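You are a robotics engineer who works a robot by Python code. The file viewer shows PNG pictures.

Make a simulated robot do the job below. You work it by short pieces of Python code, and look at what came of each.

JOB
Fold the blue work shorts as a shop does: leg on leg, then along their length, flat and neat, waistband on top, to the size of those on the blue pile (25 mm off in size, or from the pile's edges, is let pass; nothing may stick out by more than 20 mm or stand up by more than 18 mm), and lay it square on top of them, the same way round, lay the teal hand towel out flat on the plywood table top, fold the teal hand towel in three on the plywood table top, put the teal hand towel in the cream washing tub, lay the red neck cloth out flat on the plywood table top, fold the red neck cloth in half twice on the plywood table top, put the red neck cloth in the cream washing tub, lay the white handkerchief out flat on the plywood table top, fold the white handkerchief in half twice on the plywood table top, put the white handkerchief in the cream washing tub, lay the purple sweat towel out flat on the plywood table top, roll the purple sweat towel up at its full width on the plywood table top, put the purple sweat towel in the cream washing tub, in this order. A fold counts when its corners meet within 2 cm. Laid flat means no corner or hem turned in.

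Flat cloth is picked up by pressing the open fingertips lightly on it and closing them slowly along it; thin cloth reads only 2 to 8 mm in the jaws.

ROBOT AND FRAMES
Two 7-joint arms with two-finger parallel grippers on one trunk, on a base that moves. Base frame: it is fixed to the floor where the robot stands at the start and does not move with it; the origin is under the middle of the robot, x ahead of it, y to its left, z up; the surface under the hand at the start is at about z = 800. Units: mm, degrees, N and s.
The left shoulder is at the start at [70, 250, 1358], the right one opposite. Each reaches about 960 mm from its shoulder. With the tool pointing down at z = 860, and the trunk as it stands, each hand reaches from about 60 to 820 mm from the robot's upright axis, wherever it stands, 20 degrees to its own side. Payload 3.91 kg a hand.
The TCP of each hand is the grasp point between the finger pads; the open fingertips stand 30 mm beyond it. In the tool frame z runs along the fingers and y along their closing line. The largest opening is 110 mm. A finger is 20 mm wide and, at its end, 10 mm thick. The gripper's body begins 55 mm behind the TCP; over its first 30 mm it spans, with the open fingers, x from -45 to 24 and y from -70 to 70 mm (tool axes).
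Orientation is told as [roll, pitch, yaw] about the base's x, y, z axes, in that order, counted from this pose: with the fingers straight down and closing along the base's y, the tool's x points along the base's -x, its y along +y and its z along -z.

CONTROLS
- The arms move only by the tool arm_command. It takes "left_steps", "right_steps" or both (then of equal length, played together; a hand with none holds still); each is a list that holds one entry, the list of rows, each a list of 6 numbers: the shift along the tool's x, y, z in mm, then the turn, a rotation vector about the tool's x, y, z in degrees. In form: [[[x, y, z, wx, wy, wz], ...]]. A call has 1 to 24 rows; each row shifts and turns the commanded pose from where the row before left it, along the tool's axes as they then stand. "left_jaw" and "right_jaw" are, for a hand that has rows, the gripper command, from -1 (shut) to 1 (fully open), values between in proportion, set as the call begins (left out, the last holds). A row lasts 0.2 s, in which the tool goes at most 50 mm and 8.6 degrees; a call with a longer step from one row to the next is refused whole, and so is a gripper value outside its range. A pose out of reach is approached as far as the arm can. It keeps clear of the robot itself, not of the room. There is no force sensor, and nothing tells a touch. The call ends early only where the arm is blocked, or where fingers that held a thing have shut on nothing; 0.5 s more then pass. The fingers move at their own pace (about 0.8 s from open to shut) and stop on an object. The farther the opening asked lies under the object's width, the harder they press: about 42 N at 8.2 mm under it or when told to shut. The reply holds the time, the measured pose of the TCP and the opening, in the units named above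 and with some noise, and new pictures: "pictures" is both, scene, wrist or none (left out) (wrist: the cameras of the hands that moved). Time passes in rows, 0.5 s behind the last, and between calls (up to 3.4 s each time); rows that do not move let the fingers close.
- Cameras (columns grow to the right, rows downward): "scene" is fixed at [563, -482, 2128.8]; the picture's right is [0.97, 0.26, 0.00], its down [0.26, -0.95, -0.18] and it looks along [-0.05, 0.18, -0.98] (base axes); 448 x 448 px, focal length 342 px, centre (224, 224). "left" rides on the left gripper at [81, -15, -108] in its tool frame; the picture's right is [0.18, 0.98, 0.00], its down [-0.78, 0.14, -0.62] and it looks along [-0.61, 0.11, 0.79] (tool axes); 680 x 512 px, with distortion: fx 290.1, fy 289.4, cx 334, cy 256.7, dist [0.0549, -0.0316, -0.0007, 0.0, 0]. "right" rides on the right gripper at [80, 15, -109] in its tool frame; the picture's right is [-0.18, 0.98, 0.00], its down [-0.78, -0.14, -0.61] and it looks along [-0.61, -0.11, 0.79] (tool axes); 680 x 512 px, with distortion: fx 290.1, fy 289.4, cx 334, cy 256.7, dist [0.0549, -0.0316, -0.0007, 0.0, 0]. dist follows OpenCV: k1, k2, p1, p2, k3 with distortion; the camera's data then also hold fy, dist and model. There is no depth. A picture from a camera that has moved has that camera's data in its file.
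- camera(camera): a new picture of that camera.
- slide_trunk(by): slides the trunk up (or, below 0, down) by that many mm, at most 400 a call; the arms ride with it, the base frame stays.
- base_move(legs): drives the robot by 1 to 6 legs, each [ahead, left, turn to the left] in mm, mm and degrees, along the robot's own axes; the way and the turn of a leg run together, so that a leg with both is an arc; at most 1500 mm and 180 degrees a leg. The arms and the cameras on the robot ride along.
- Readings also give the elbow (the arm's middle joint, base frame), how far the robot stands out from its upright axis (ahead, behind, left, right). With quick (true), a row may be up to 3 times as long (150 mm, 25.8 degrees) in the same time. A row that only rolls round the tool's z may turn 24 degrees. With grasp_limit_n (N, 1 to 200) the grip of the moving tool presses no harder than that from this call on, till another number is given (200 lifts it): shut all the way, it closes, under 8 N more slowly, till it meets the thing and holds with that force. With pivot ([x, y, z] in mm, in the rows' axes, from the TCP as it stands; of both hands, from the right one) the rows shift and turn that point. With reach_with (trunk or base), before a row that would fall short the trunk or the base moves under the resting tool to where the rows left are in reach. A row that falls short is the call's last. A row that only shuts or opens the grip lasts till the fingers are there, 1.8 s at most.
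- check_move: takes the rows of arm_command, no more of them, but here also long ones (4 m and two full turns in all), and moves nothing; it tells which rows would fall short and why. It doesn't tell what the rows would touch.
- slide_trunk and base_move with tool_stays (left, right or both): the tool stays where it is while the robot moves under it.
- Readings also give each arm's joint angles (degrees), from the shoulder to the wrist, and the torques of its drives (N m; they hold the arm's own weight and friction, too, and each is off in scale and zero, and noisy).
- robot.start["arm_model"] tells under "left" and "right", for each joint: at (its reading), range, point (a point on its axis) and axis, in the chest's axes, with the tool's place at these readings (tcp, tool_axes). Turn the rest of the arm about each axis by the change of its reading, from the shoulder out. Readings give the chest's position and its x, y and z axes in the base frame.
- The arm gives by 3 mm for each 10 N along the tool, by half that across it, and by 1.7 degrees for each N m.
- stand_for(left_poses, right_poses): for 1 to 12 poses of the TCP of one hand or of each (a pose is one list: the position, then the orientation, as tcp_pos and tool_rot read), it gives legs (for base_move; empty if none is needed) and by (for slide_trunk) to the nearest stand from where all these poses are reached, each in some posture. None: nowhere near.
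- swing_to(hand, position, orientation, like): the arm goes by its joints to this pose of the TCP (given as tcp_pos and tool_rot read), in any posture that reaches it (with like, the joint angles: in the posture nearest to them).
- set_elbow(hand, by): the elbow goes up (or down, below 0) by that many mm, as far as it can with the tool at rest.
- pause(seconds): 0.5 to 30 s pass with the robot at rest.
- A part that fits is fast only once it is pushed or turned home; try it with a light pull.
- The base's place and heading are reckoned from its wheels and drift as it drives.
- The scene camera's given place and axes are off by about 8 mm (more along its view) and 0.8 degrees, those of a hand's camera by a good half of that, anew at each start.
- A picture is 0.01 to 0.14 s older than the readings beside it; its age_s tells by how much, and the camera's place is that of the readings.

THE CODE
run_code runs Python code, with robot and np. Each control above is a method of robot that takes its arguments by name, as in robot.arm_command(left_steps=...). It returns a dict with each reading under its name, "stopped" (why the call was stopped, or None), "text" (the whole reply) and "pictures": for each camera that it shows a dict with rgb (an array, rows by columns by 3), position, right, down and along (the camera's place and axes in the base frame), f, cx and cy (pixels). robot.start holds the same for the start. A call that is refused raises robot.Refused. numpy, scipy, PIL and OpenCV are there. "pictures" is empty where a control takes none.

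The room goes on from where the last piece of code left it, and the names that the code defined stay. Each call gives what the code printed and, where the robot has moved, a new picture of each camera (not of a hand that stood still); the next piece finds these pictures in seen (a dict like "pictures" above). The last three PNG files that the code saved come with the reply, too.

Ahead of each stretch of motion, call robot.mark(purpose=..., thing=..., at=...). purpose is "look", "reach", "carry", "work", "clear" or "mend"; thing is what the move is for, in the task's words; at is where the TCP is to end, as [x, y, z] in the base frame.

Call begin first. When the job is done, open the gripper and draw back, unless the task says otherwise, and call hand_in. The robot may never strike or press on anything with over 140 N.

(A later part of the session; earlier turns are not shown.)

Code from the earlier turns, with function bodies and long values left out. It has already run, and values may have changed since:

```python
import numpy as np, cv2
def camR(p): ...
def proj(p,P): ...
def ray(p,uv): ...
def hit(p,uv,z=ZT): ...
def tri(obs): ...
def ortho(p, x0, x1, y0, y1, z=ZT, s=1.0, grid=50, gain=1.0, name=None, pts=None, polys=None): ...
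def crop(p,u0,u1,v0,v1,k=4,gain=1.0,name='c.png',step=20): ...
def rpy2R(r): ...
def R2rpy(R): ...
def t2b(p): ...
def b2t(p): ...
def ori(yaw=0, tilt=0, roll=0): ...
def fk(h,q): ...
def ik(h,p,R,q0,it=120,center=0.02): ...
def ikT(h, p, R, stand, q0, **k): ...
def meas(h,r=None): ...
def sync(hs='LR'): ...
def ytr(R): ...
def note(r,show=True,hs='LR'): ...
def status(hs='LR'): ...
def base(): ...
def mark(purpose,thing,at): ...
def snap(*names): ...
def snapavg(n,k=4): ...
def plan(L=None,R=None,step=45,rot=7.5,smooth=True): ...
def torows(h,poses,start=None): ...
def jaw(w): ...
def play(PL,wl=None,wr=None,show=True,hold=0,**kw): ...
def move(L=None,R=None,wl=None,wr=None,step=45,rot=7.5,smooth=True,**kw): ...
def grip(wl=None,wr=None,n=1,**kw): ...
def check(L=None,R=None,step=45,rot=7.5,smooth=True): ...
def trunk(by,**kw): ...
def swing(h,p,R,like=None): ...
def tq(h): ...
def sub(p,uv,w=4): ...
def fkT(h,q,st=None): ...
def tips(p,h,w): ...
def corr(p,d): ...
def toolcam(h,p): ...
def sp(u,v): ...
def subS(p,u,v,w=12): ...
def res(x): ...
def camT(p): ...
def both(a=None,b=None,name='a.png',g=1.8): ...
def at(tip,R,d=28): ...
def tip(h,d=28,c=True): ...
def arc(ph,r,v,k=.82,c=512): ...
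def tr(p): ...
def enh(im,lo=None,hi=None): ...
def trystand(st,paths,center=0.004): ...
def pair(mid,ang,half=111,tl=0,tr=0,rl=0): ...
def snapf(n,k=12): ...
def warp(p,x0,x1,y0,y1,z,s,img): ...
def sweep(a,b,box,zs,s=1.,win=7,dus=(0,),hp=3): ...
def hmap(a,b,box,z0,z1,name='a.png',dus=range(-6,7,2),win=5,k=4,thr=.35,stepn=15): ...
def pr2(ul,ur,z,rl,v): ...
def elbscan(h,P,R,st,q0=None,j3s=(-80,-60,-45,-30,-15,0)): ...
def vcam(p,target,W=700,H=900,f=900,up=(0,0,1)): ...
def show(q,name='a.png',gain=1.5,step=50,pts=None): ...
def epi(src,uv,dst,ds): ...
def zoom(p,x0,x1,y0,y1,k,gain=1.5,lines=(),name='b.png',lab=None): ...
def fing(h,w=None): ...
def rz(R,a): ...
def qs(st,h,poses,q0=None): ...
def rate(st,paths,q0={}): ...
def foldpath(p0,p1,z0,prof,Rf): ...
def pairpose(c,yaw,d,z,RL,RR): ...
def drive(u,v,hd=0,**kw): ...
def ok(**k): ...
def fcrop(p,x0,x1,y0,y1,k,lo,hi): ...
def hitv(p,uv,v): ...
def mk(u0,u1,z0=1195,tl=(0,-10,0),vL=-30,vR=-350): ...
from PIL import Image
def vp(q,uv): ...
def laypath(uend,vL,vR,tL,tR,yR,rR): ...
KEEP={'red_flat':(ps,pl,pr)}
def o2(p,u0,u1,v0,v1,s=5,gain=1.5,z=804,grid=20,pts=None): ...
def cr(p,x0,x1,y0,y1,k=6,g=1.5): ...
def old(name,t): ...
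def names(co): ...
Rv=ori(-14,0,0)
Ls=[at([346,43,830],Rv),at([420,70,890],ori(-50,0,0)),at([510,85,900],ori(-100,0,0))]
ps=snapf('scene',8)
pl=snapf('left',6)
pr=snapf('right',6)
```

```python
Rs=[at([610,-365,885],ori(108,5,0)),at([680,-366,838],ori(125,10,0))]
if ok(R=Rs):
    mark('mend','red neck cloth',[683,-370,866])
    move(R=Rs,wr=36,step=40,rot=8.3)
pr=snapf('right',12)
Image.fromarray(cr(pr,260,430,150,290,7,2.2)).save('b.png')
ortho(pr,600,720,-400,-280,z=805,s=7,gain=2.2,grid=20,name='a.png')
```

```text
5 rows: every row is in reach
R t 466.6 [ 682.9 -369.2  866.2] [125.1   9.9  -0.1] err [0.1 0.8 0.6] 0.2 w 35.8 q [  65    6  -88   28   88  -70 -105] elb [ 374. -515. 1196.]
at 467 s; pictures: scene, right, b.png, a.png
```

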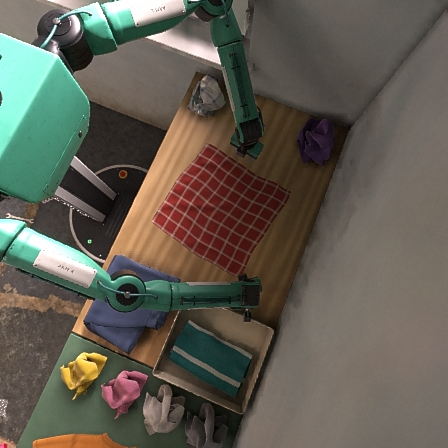

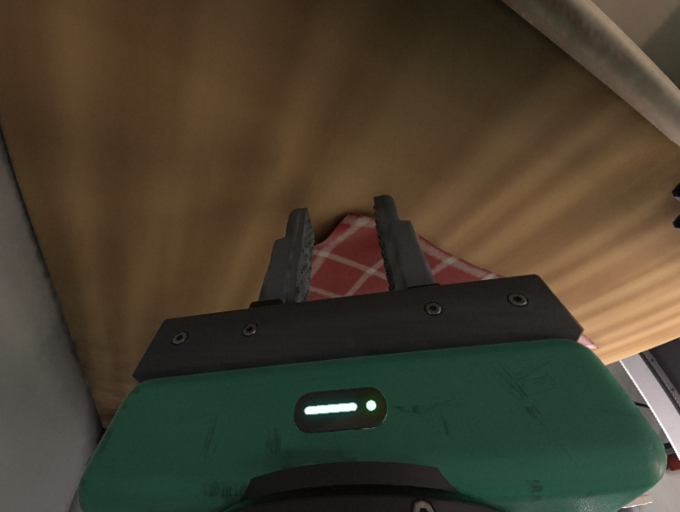

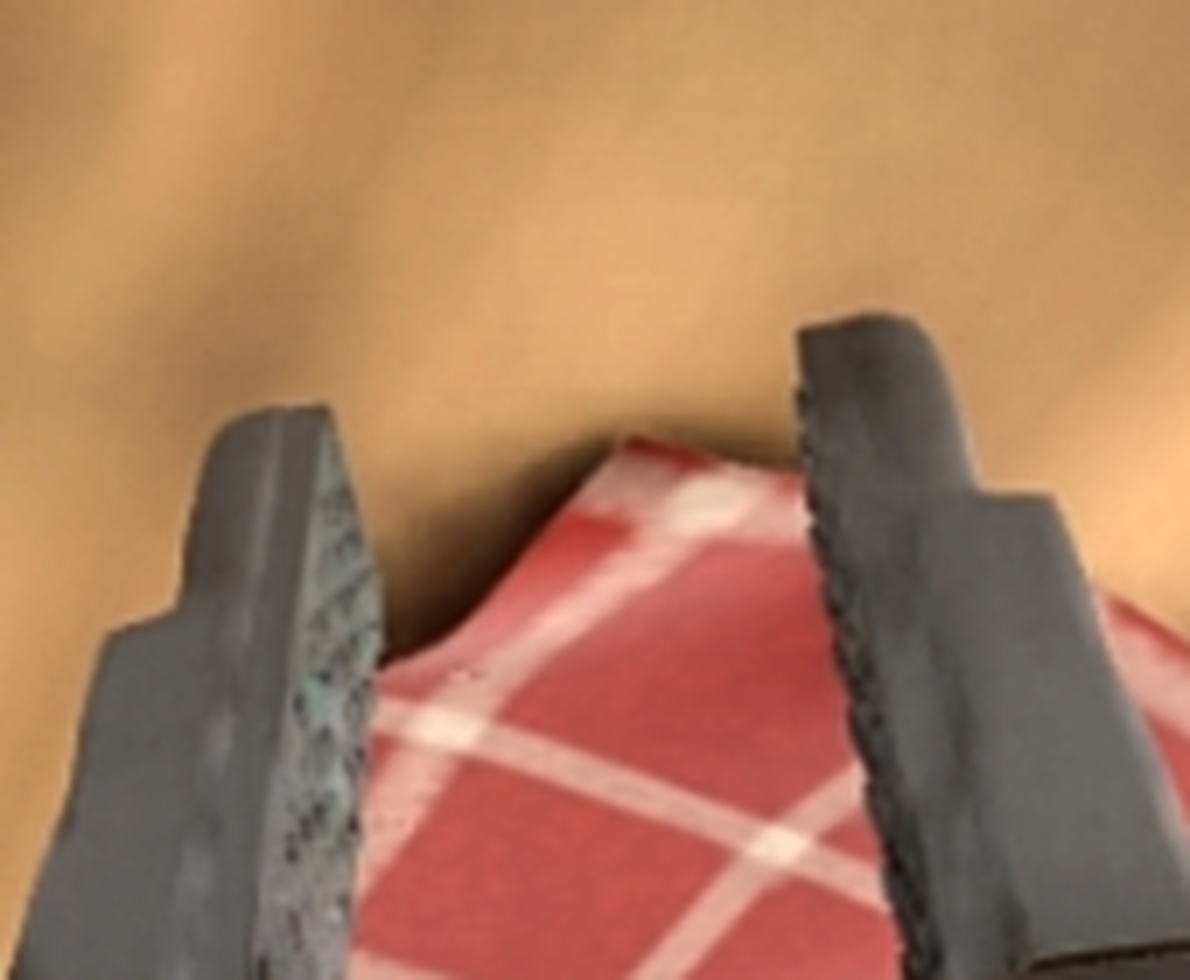

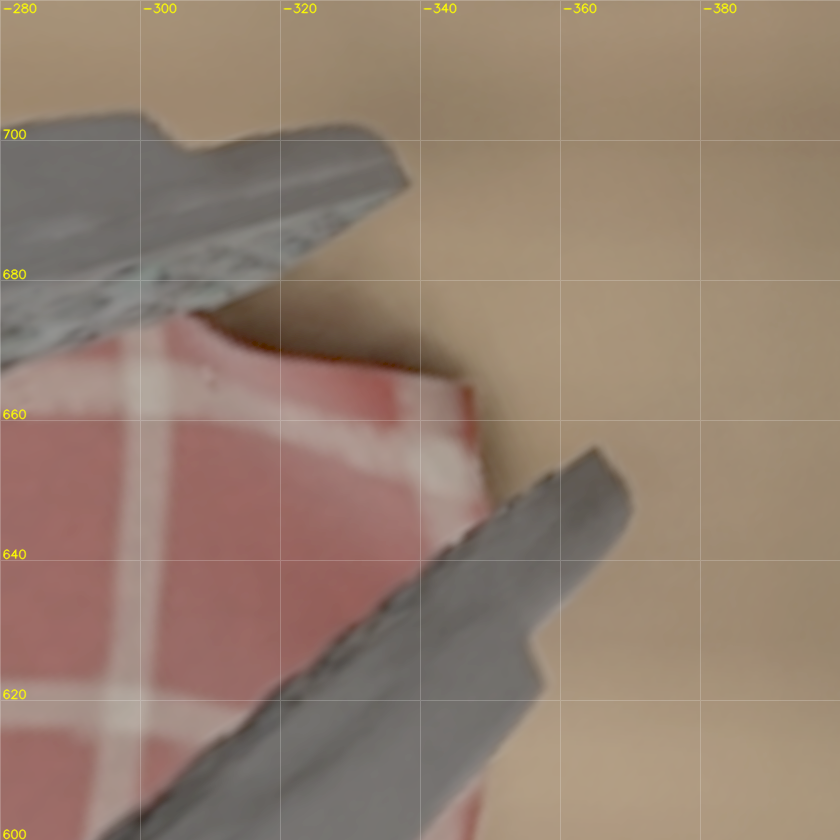

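```python
Rv=ori(125,5,0)
move(R=[at([665,-341,822],Rv),at([660,-335,808],Rv),at([659,-334,802.5],Rv)],wr=0,step=20)
move(R=[at([660,-335,825],Rv),at([672,-355,842],ori(122,8,0))],step=25)
pr=snapf('right',8)
Image.fromarray(cr(pr,260,430,150,290,7,2.2)).save('b.png')
ps=snapf('scene',8)
ortho(ps,230,780,-420,160,z=803,s=1.6,gain=1.3,name='a.png')
```

```text
R t 467.6 [ 660.5 -334.3  833.9] [125.    4.7   0. ] err [0.1 1.7 3.5] 0.3 w 0.0 q [ 64   5 -93  33  84 -66 -96] elb [ 369. -506. 1184.]
R t 469.5 [ 674.2 -359.2  870.5] [121.9   7.9  -0.1] err [ 0.2 -0.9  0.8] 0.2 w 0.0 q [ 66   9 -90  37  87 -69 -95] elb [ 374. -536. 1199.]
at 469 s; pictures: scene, right, b.png, a.png
```

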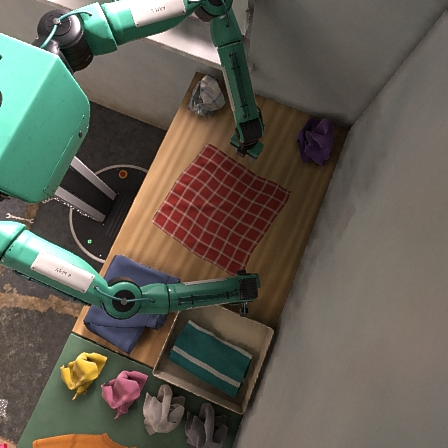

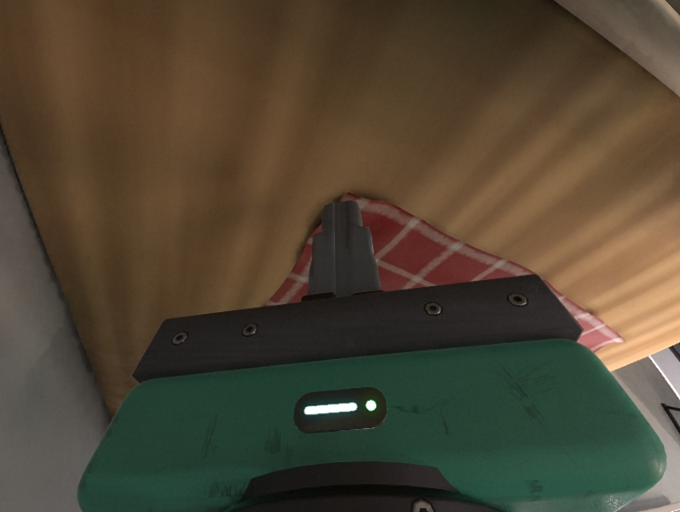

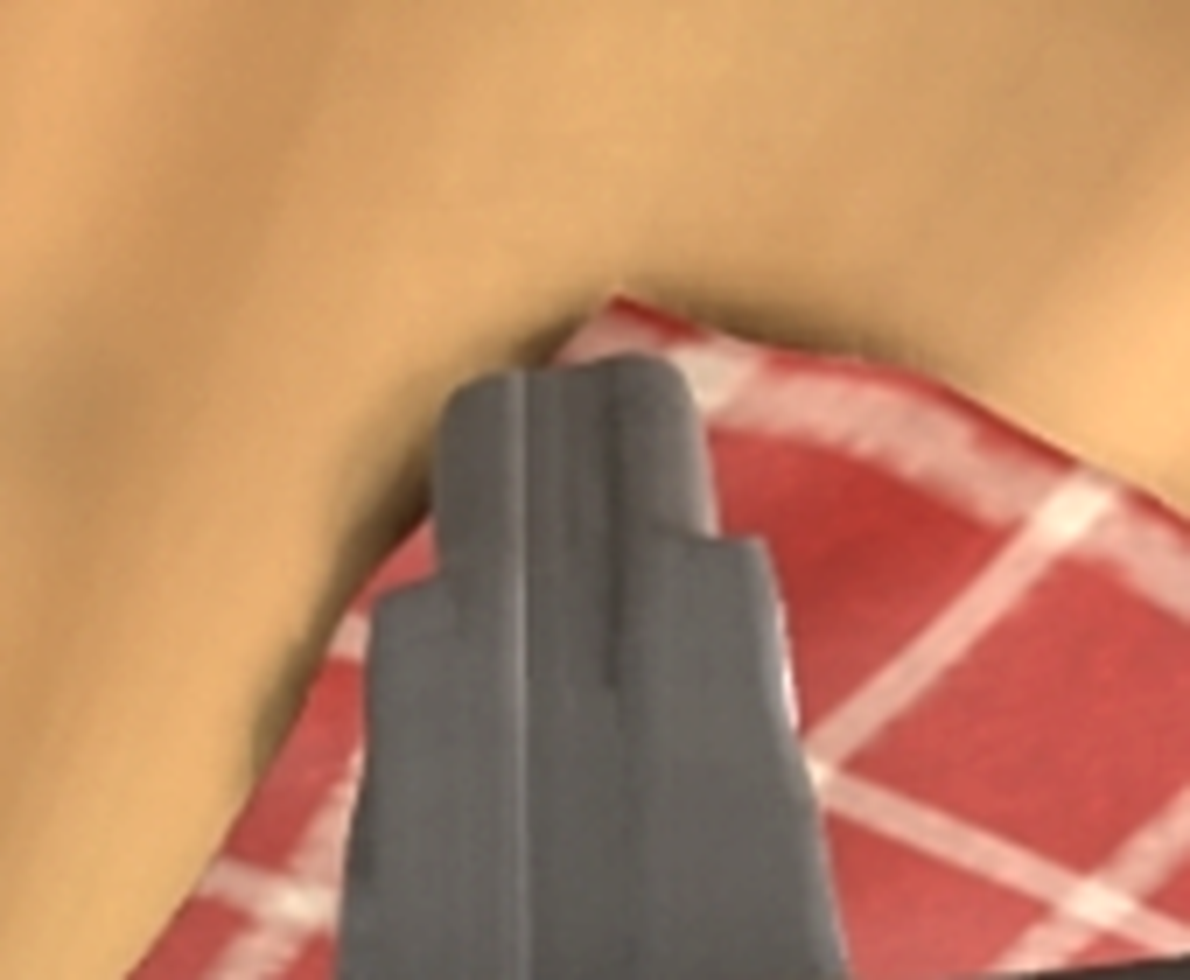

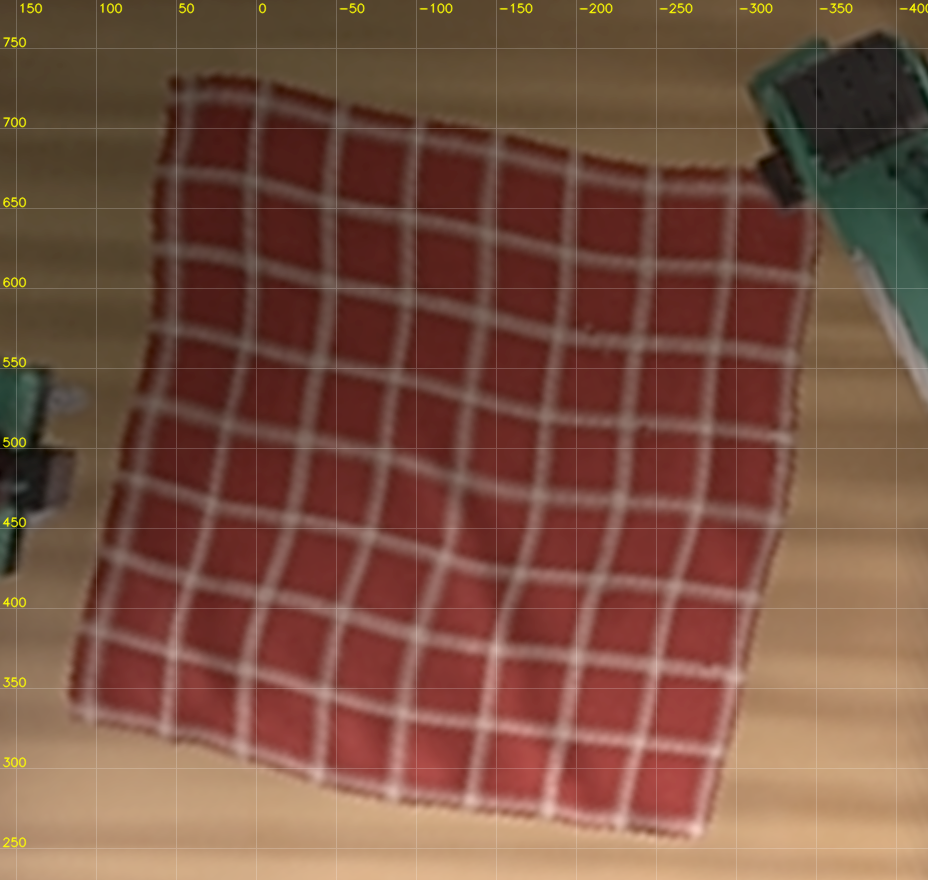

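```python
Rs=[at([590,-345,885],ori(105,4,0)),at([463,-318,895],ori(80,0,0))]
if ok(R=Rs):
    mark('reach','red neck cloth',[463,-318,923])
    move(R=Rs,wr=48,step=40,rot=8.3)
note(robot.pause(seconds=2),False)
ps=snapf('scene',8); pl=snapf('left',8); pr=snapf('right',8)
KEEP['red_flat']=(ps,pl,pr)
A=np.hstack([o2(pl,310,760,-30,150,s=2.4,gain=1.4),o2(pr,240,690,-390,-210,s=2.4,gain=1.4)])
Image.fromarray(A).save('b.png')
A=np.hstack([o2(pl,470,590,20,120,s=7,gain=1.4,grid=10),o2(pr,400,520,-360,-260,s=7,gain=1.4,grid=10)])
Image.fromarray(A).save('a.png')
```

```text
6 rows: every row is in reach
R t 471.9 [ 462.8 -318.4  922.9] [79.9 -0.2 -0.4] err [-0.2 -0.4 -0.1] 0.5 w 48.3 q [ 68  27 -99  97  66 -75  -5] elb [ 348. -657. 1220.]
at 474 s; pictures: scene, right, b.png, a.png
```

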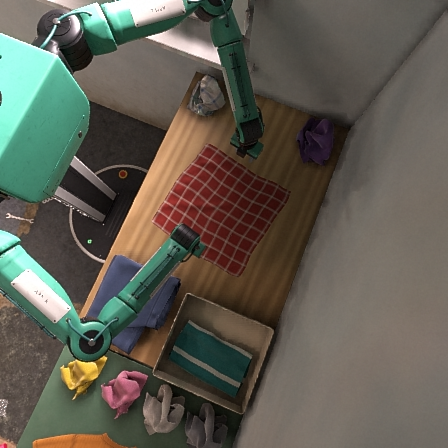

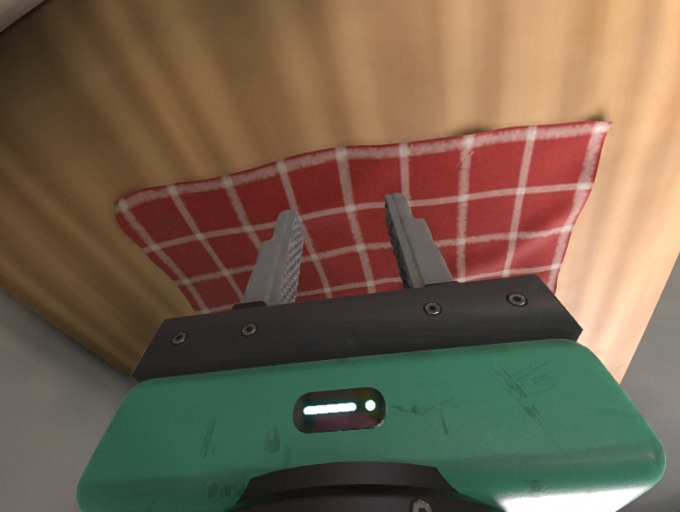

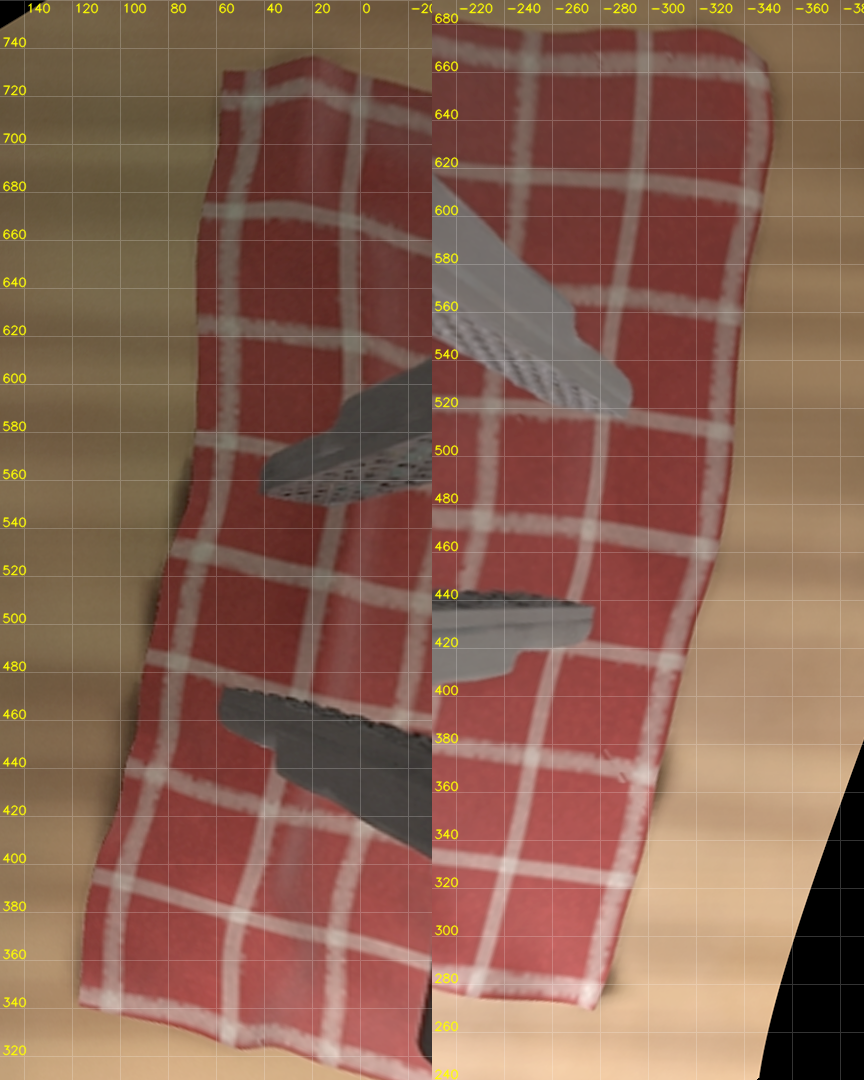

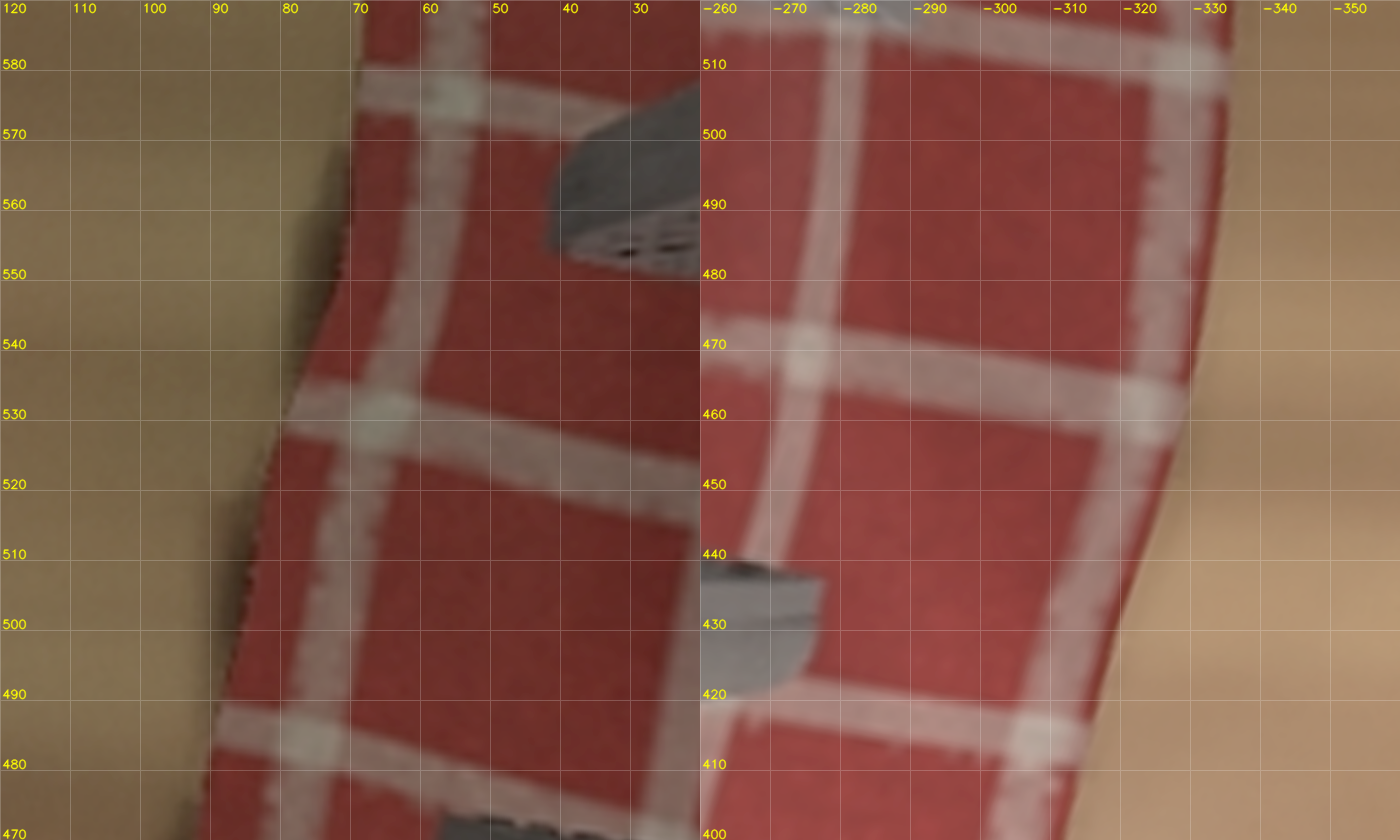

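```python
RLf=ori(-101,0,0); RRf=ori(80,0,0)
pL=np.array([531.5,62.]); pR=np.array([466,-313.5])
mark('reach','red neck cloth',[*pL,830])
move(L=[at([*pL,830],RLf),at([*pL,810],RLf),at([*pL,801.5],RLf)],R=[at([*pR,830],RRf),at([*pR,810],RRf),at([*pR,800],RRf)],step=30)
pl0=snapf('left',3); pr0=snapf('right',3)
Image.fromarray(np.hstack([cr(pl0,200,480,90,280,2,1.4),cr(pr0,200,480,90,280,2,1.4)])).save('b.png')
A=np.hstack([o2(pl0,470,590,20,120,s=7,gain=1.6,grid=10,z=805,pts=[[*pL,805]]),o2(pr0,400,520,-360,-260,s=7,gain=1.4,grid=10,pts=[[*pR,804]])])
Image.fromarray(A).save('a.png')
```

```text
L t 475.6 [532.7  61.8 834.8] [-101.    -0.2    0.2] err [ 1.2 -0.2  5.3] 0.3 w 47.7 q [  76   39 -121   79   84  -48  -55] elb [ 322.  244. 1273.]
R t 475.6 [ 465.8 -313.6  832.3] [80.  -0.1 -0.5] err [-0.2 -0.1  4.3] 0.5 w 48.3 q [  61   22 -102   86   62  -67   -8] elb [ 339. -628. 1176.]
at 476 s; pictures: scene, right, left, b.png, a.png
```

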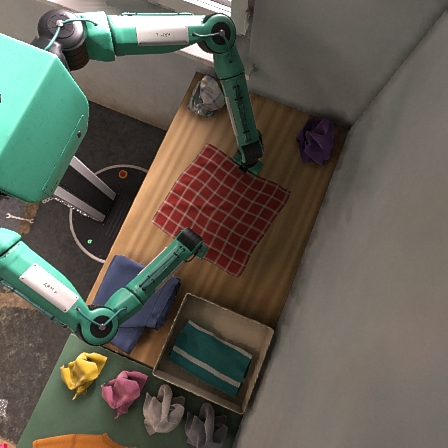

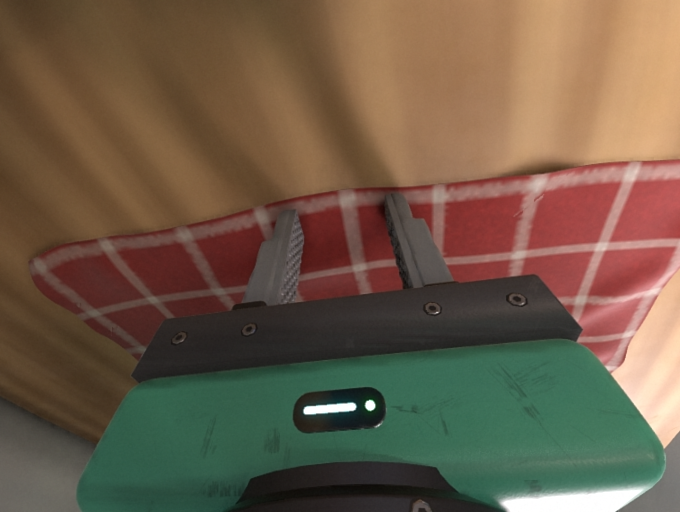

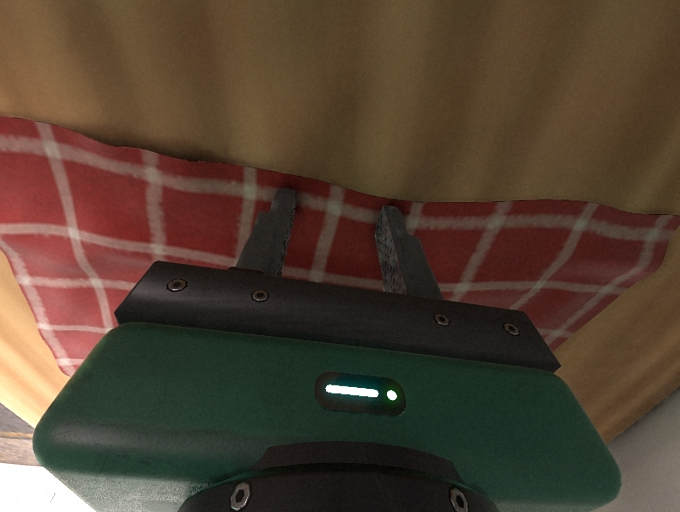

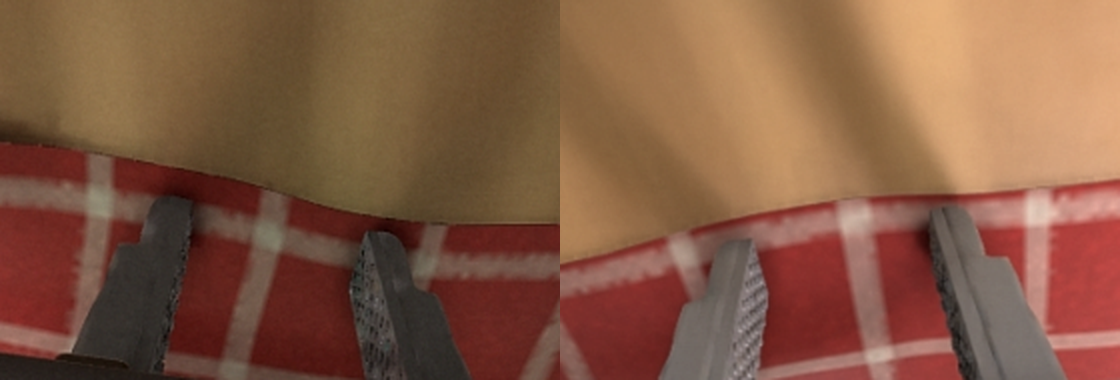

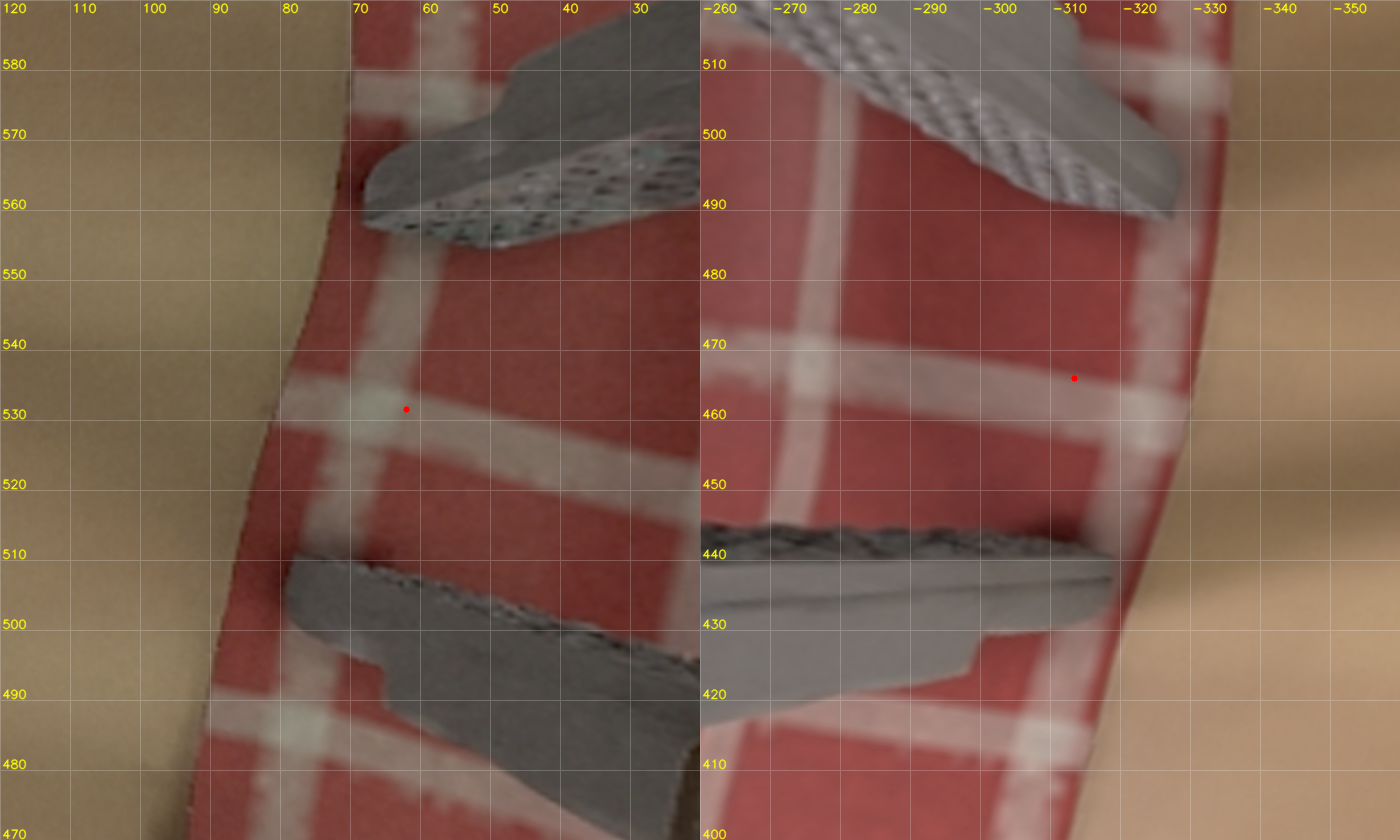

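```python
grip(wl=0,wr=0,grasp_limit_n=30)
pl=snapf('left',4); pr=snapf('right',4)
A=np.hstack([o2(pl,440,620,20,120,s=5,gain=1.6,grid=10,z=805,pts=[[*pL,805]]),o2(pr,375,555,-360,-260,s=5,gain=1.4,grid=10,pts=[[*pR,804]])])
Image.fromarray(A).save('a.png')
```

```text
L t 478.2 [532.9  61.3 834.8] [-100.8   -0.     0.1] err [ 1.4 -0.7  5.3] 0.2 w 2.2 q [  76   39 -121   79   84  -49  -55] elb [ 322.  245. 1272.]
R t 478.2 [ 465.5 -313.3  832.3] [80.2 -0.  -0.3] err [-0.5  0.2  4.3] 0.4 w 2.2 q [  61   22 -102   86   62  -67   -8] elb [ 338. -628. 1175.]
at 478 s; pictures: scene, right, left, a.png
```

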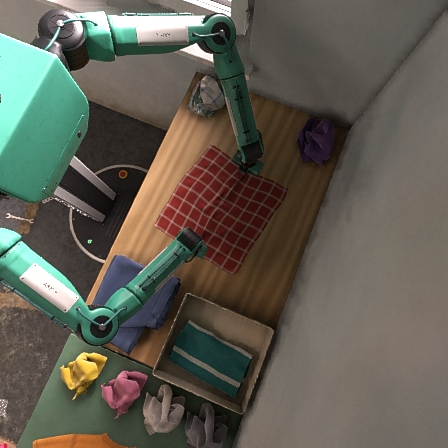

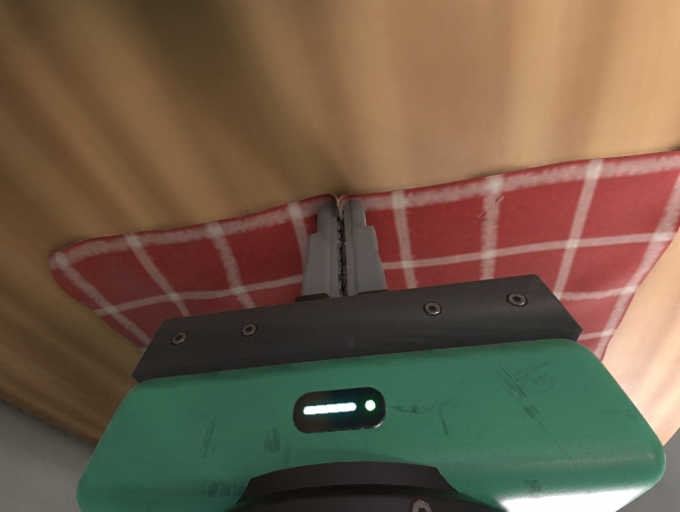

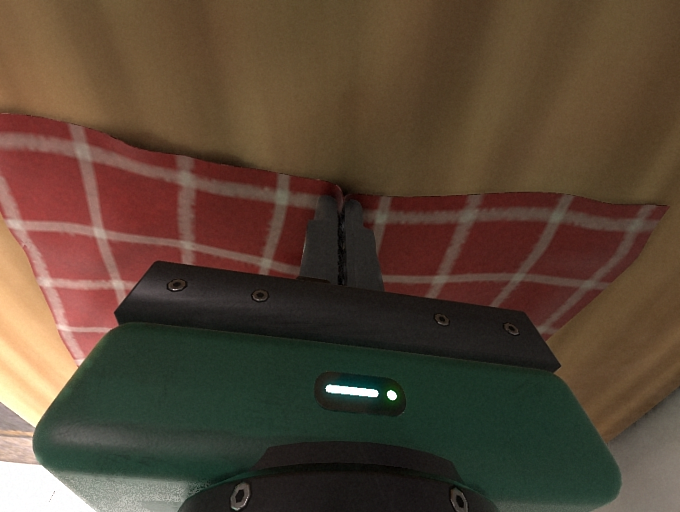

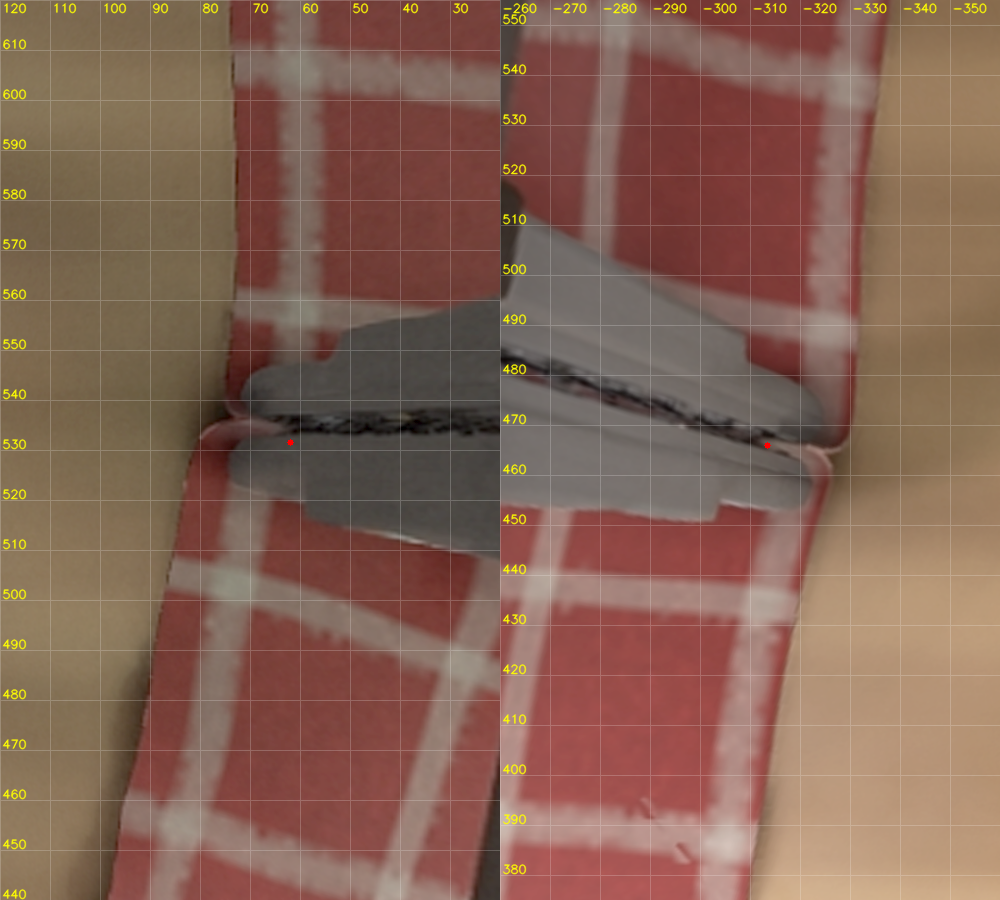

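```python
def pair(c,ang,D,z,lean=0,tl=0):
    # hands across the line, cameras outward; ang: heading of the hands' closing direction
    n=np.array([-np.sin(np.radians(ang)),np.cos(np.radians(ang))]); c=np.array(c,float)
    return at([*(c+n*D/2),z],ori(ang-90,tl,lean)),at([*(c-n*D/2),z],ori(ang+90,tl,-lean))
c0=(pL+pR)/2
up=[pair(c0+[3,0],-10,382,830),pair([545,-140],-5,383,920),pair([595,-150],0,383,1012)]
dn=[pair([560,-150],0,383,992,6),pair([490,-150],0,383,940,18),pair([400,-150],0,383,860,35),pair([345,-150],0,383,826,44),pair([325,-150],0,383,819,45)]
print(ok(L=[p[0] for p in up+dn],R=[p[1] for p in up+dn]))
if ok(L=[p[0] for p in up],R=[p[1] for p in up]):
    mark('work','red neck cloth',[595,41,1040])
    move(L=[p[0] for p in up],R=[p[1] for p in up],step=28)
ps=snapf('scene',4); pl=snapf('left',4); pr=snapf('right',4)
Image.fromarray(np.hstack([np.clip(pl['rgb']*1.4,0,255),np.clip(pr['rgb']*1.4,0,255)]).astype(np.uint8)).save('b.png')
ortho(ps,400,780,-420,160,z=900,s=1.6,gain=1.3,name='a.png')
```

```text
14 rows: every row is in reach
True
6 rows: every row is in reach
L t 480.6 [ 595.4   42.  1040.6] [-90.1   0.3  -0.2] err [0.4 0.5 0.6] 0.4 w 2.2 q [  93   42 -114   85   95  -68  -48] elb [ 323.  258. 1372.]
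R t 480.6 [ 594.3 -341.  1041. ] [90.   0.1 -0.2] err [-0.7  0.5  1. ] 0.2 w 2.2 q [ 78  24 -92  81  80 -82 -32] elb [ 375. -641. 1288.]
at 482 s; pictures: scene, right, left, b.png, a.png
```

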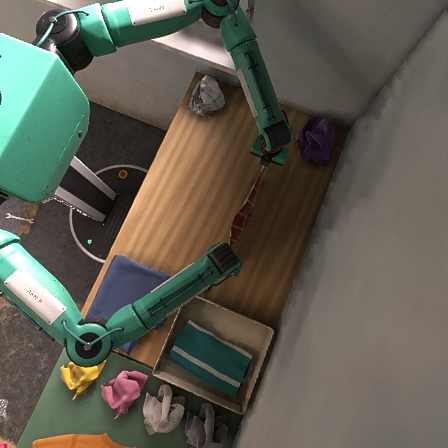

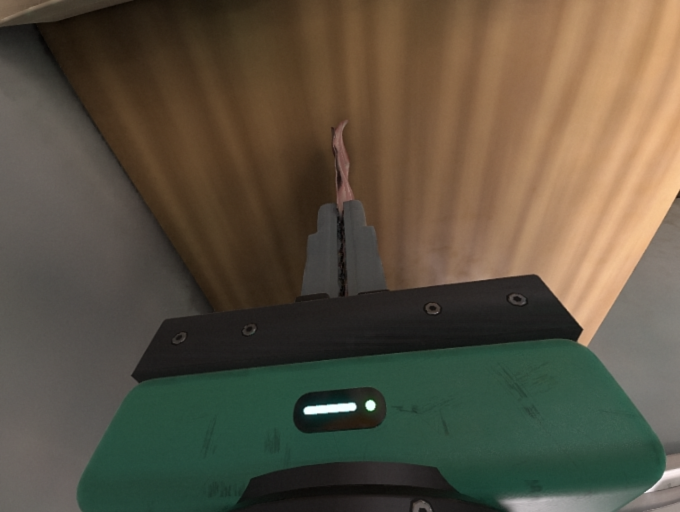

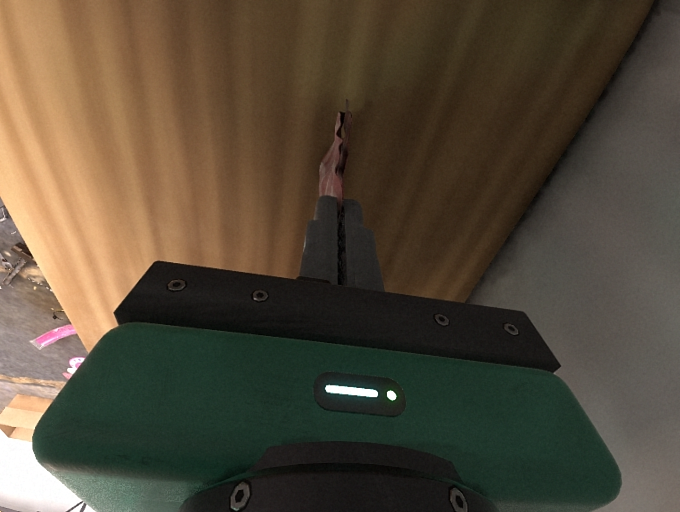

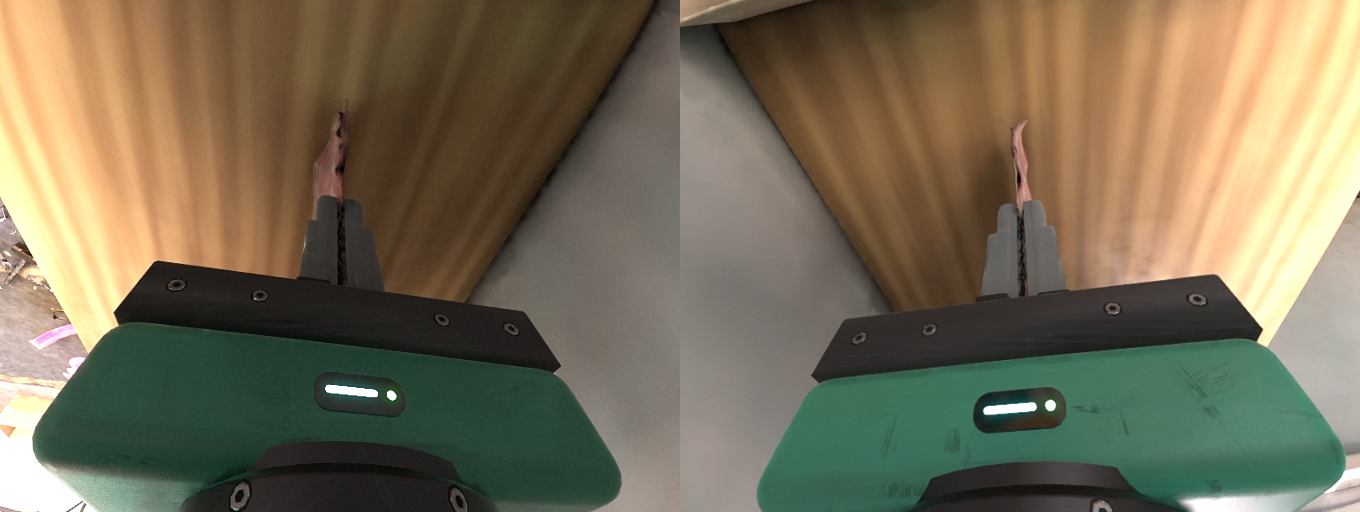

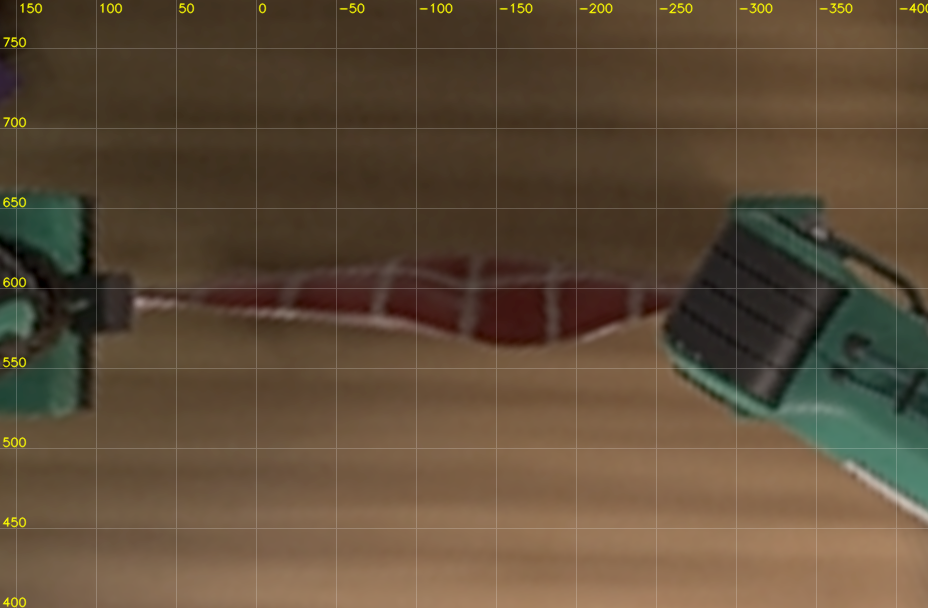

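```python
mark('work','red neck cloth',[305,41,839])
move(L=[p[0] for p in dn],R=[p[1] for p in dn],step=26)
ps=snapf('scene',8); pl=snapf('left',4); pr=snapf('right',4)
Image.fromarray(np.hstack([np.clip(pl['rgb']*1.2,0,255),np.clip(pr['rgb']*1.2,0,255)]).astype(np.uint8)).save('b.png')
ortho(ps,230,620,-420,130,z=805,s=2.2,gain=1.3,name='a.png')
```

```text
L t 485.1 [306.   41.6 839.2] [-89.8   0.1  45. ] err [0.8 0.1 0.4] 0.1 w 2.2 q [  51   57 -125  121  -25  -69   29] elb [ 185.  333. 1202.]
R t 485.1 [ 305.4 -341.9  838.3] [ 89.9   0.1 -45.1] err [ 0.2 -0.4 -0.5] 0.1 w 2.2 q [  47   30 -119  116  -12  -89   25] elb [ 265. -675. 1106.]
at 485 s; pictures: scene, right, left, b.png, a.png
```

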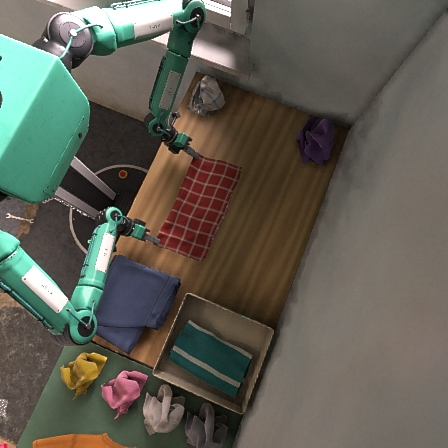

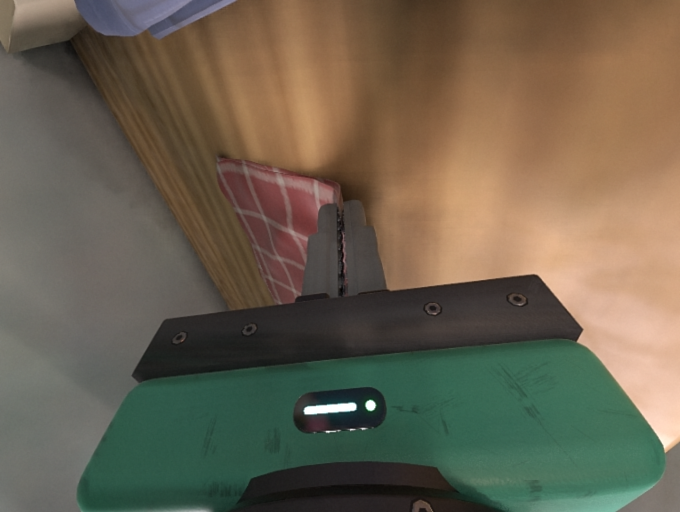

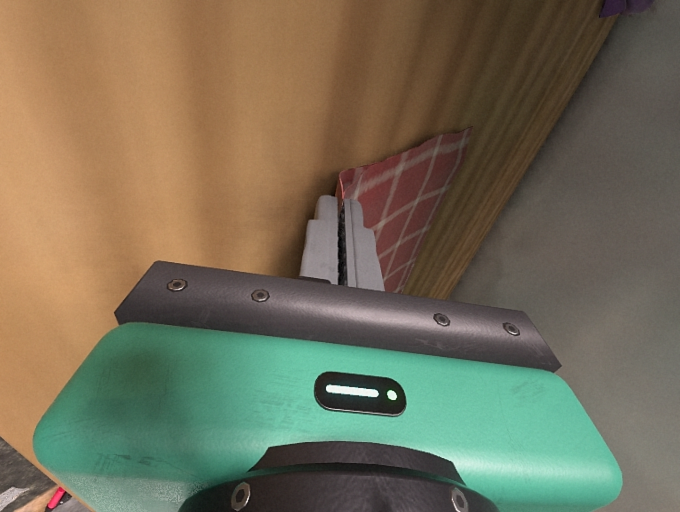

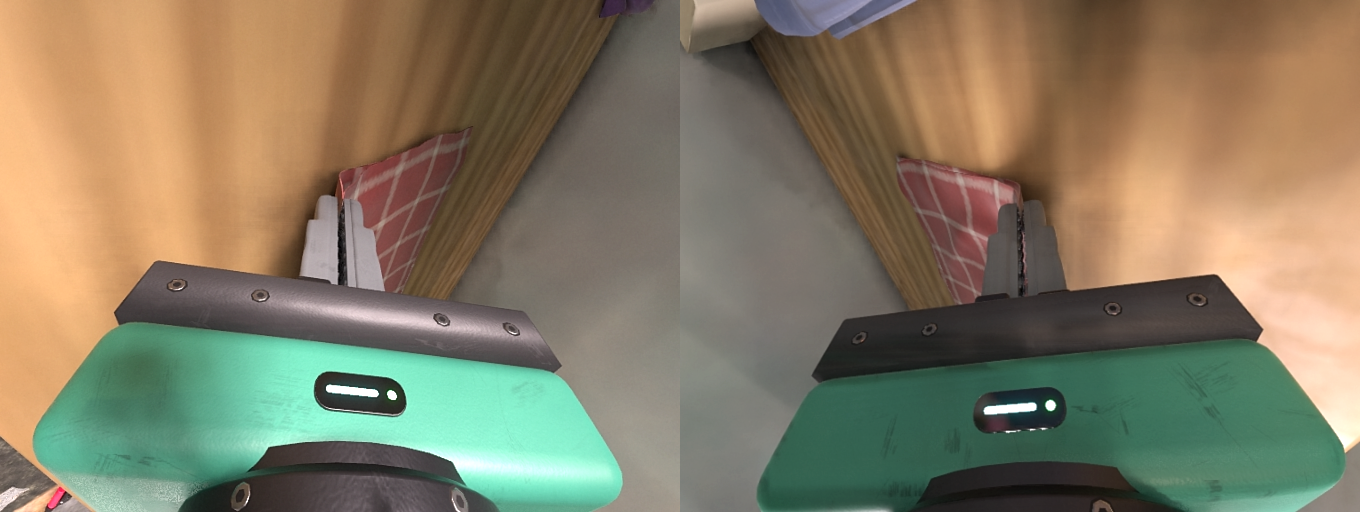

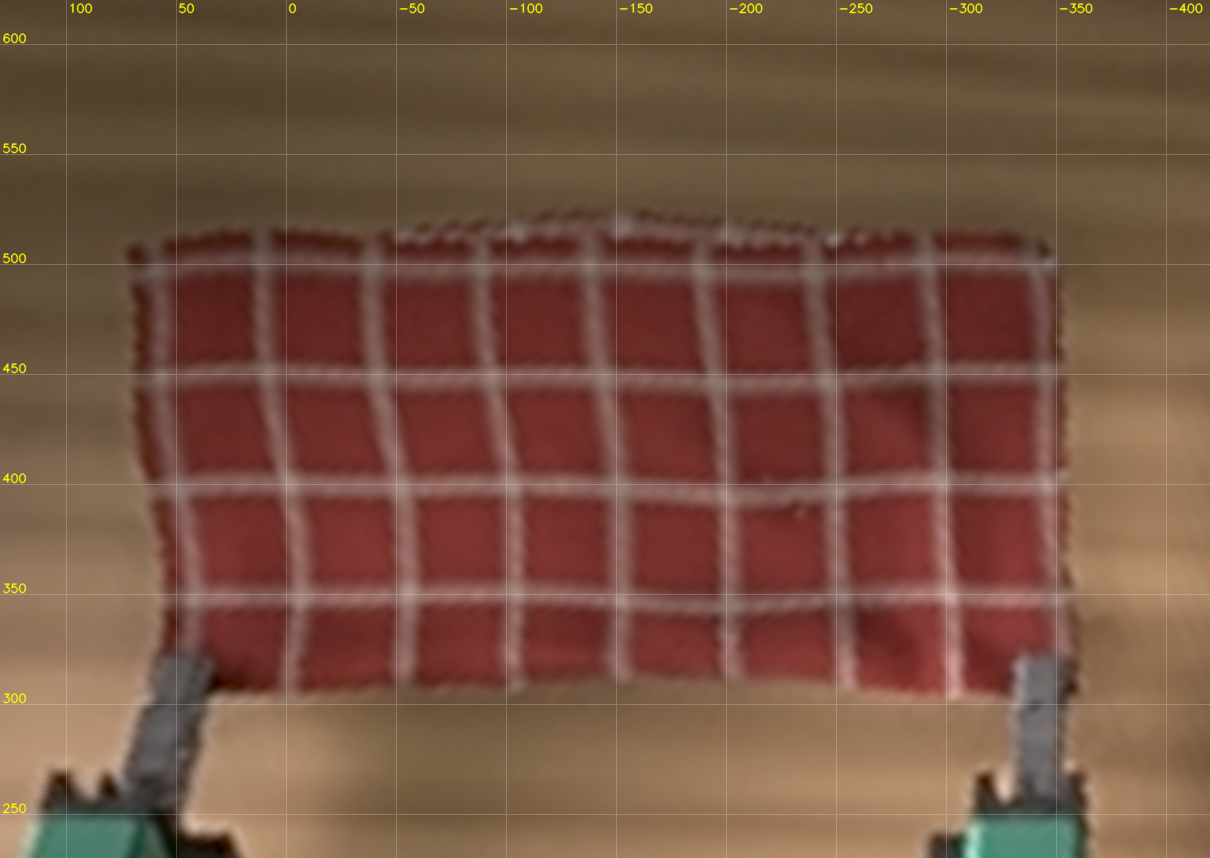

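```python
mark('clear','red neck cloth',[270,41,860])
p1=pair([325,-150],0,383,823,45); p2=pair([305,-150],0,383,826,45); p3=pair([280,-150],0,383,842,42)
play({'L':[p1[0],p1[0],p2[0],p3[0]],'R':[p1[1],p1[1],p2[1],p3[1]]},wl=20,wr=20)
Ls=[at([330,55,900],ori(-80,0,20)),at([430,70,905],ori(-70,0,0))]
Rs=[at([330,-345,900],ori(80,0,-20)),at([430,-350,905],ori(70,0,0))]
if ok(L=Ls,R=Rs): move(L=Ls,R=Rs,wl=50,wr=50,step=40,rot=8.3)
ps=snapf('scene',8); pl=snapf('left',8); pr=snapf('right',8)
A=np.hstack([o2(pl,280,550,-20,110,s=4.5,gain=1.4,z=805),o2(pr,280,550,-400,-270,s=4.5,gain=1.4,z=805)])
Image.fromarray(A).save('b.png')
ortho(ps,230,620,-420,130,z=805,s=2.2,gain=1.3,name='a.png')
```

```text
L t 487.0 [260.8  41.8 863.8] [-89.8   0.1  42.1] err [-0.5  0.3  1. ] 0.2 w 20.2 q [  46   62 -122  128  -25  -72   25] elb [ 155.  350. 1208.]
R t 487.0 [ 260.6 -342.2  862. ] [ 90.2  -0.3 -42.2] err [-0.7 -0.7 -0.8] 0.3 w 20.2 q [  45   30 -119  123  -12  -95   24] elb [ 254. -679. 1099.]
7 rows: every row is in reach
L t 489.4 [431.5  70.5 932.9] [-69.8   0.2  -0.2] err [ 1.5  0.5 -0.1] 0.3 w 50.2 q [  75   58 -109  109   71  -64  -13] elb [ 232.  336. 1294.]
R t 489.4 [ 430.2 -350.4  932.2] [69.9  0.1  0. ] err [ 0.2 -0.4 -0.8] 0.1 w 50.2 q [ 58  33 -87 106  60 -83   3] elb [ 303. -697. 1176.]
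at 489 s; pictures: scene, right, left, b.png, a.png
```

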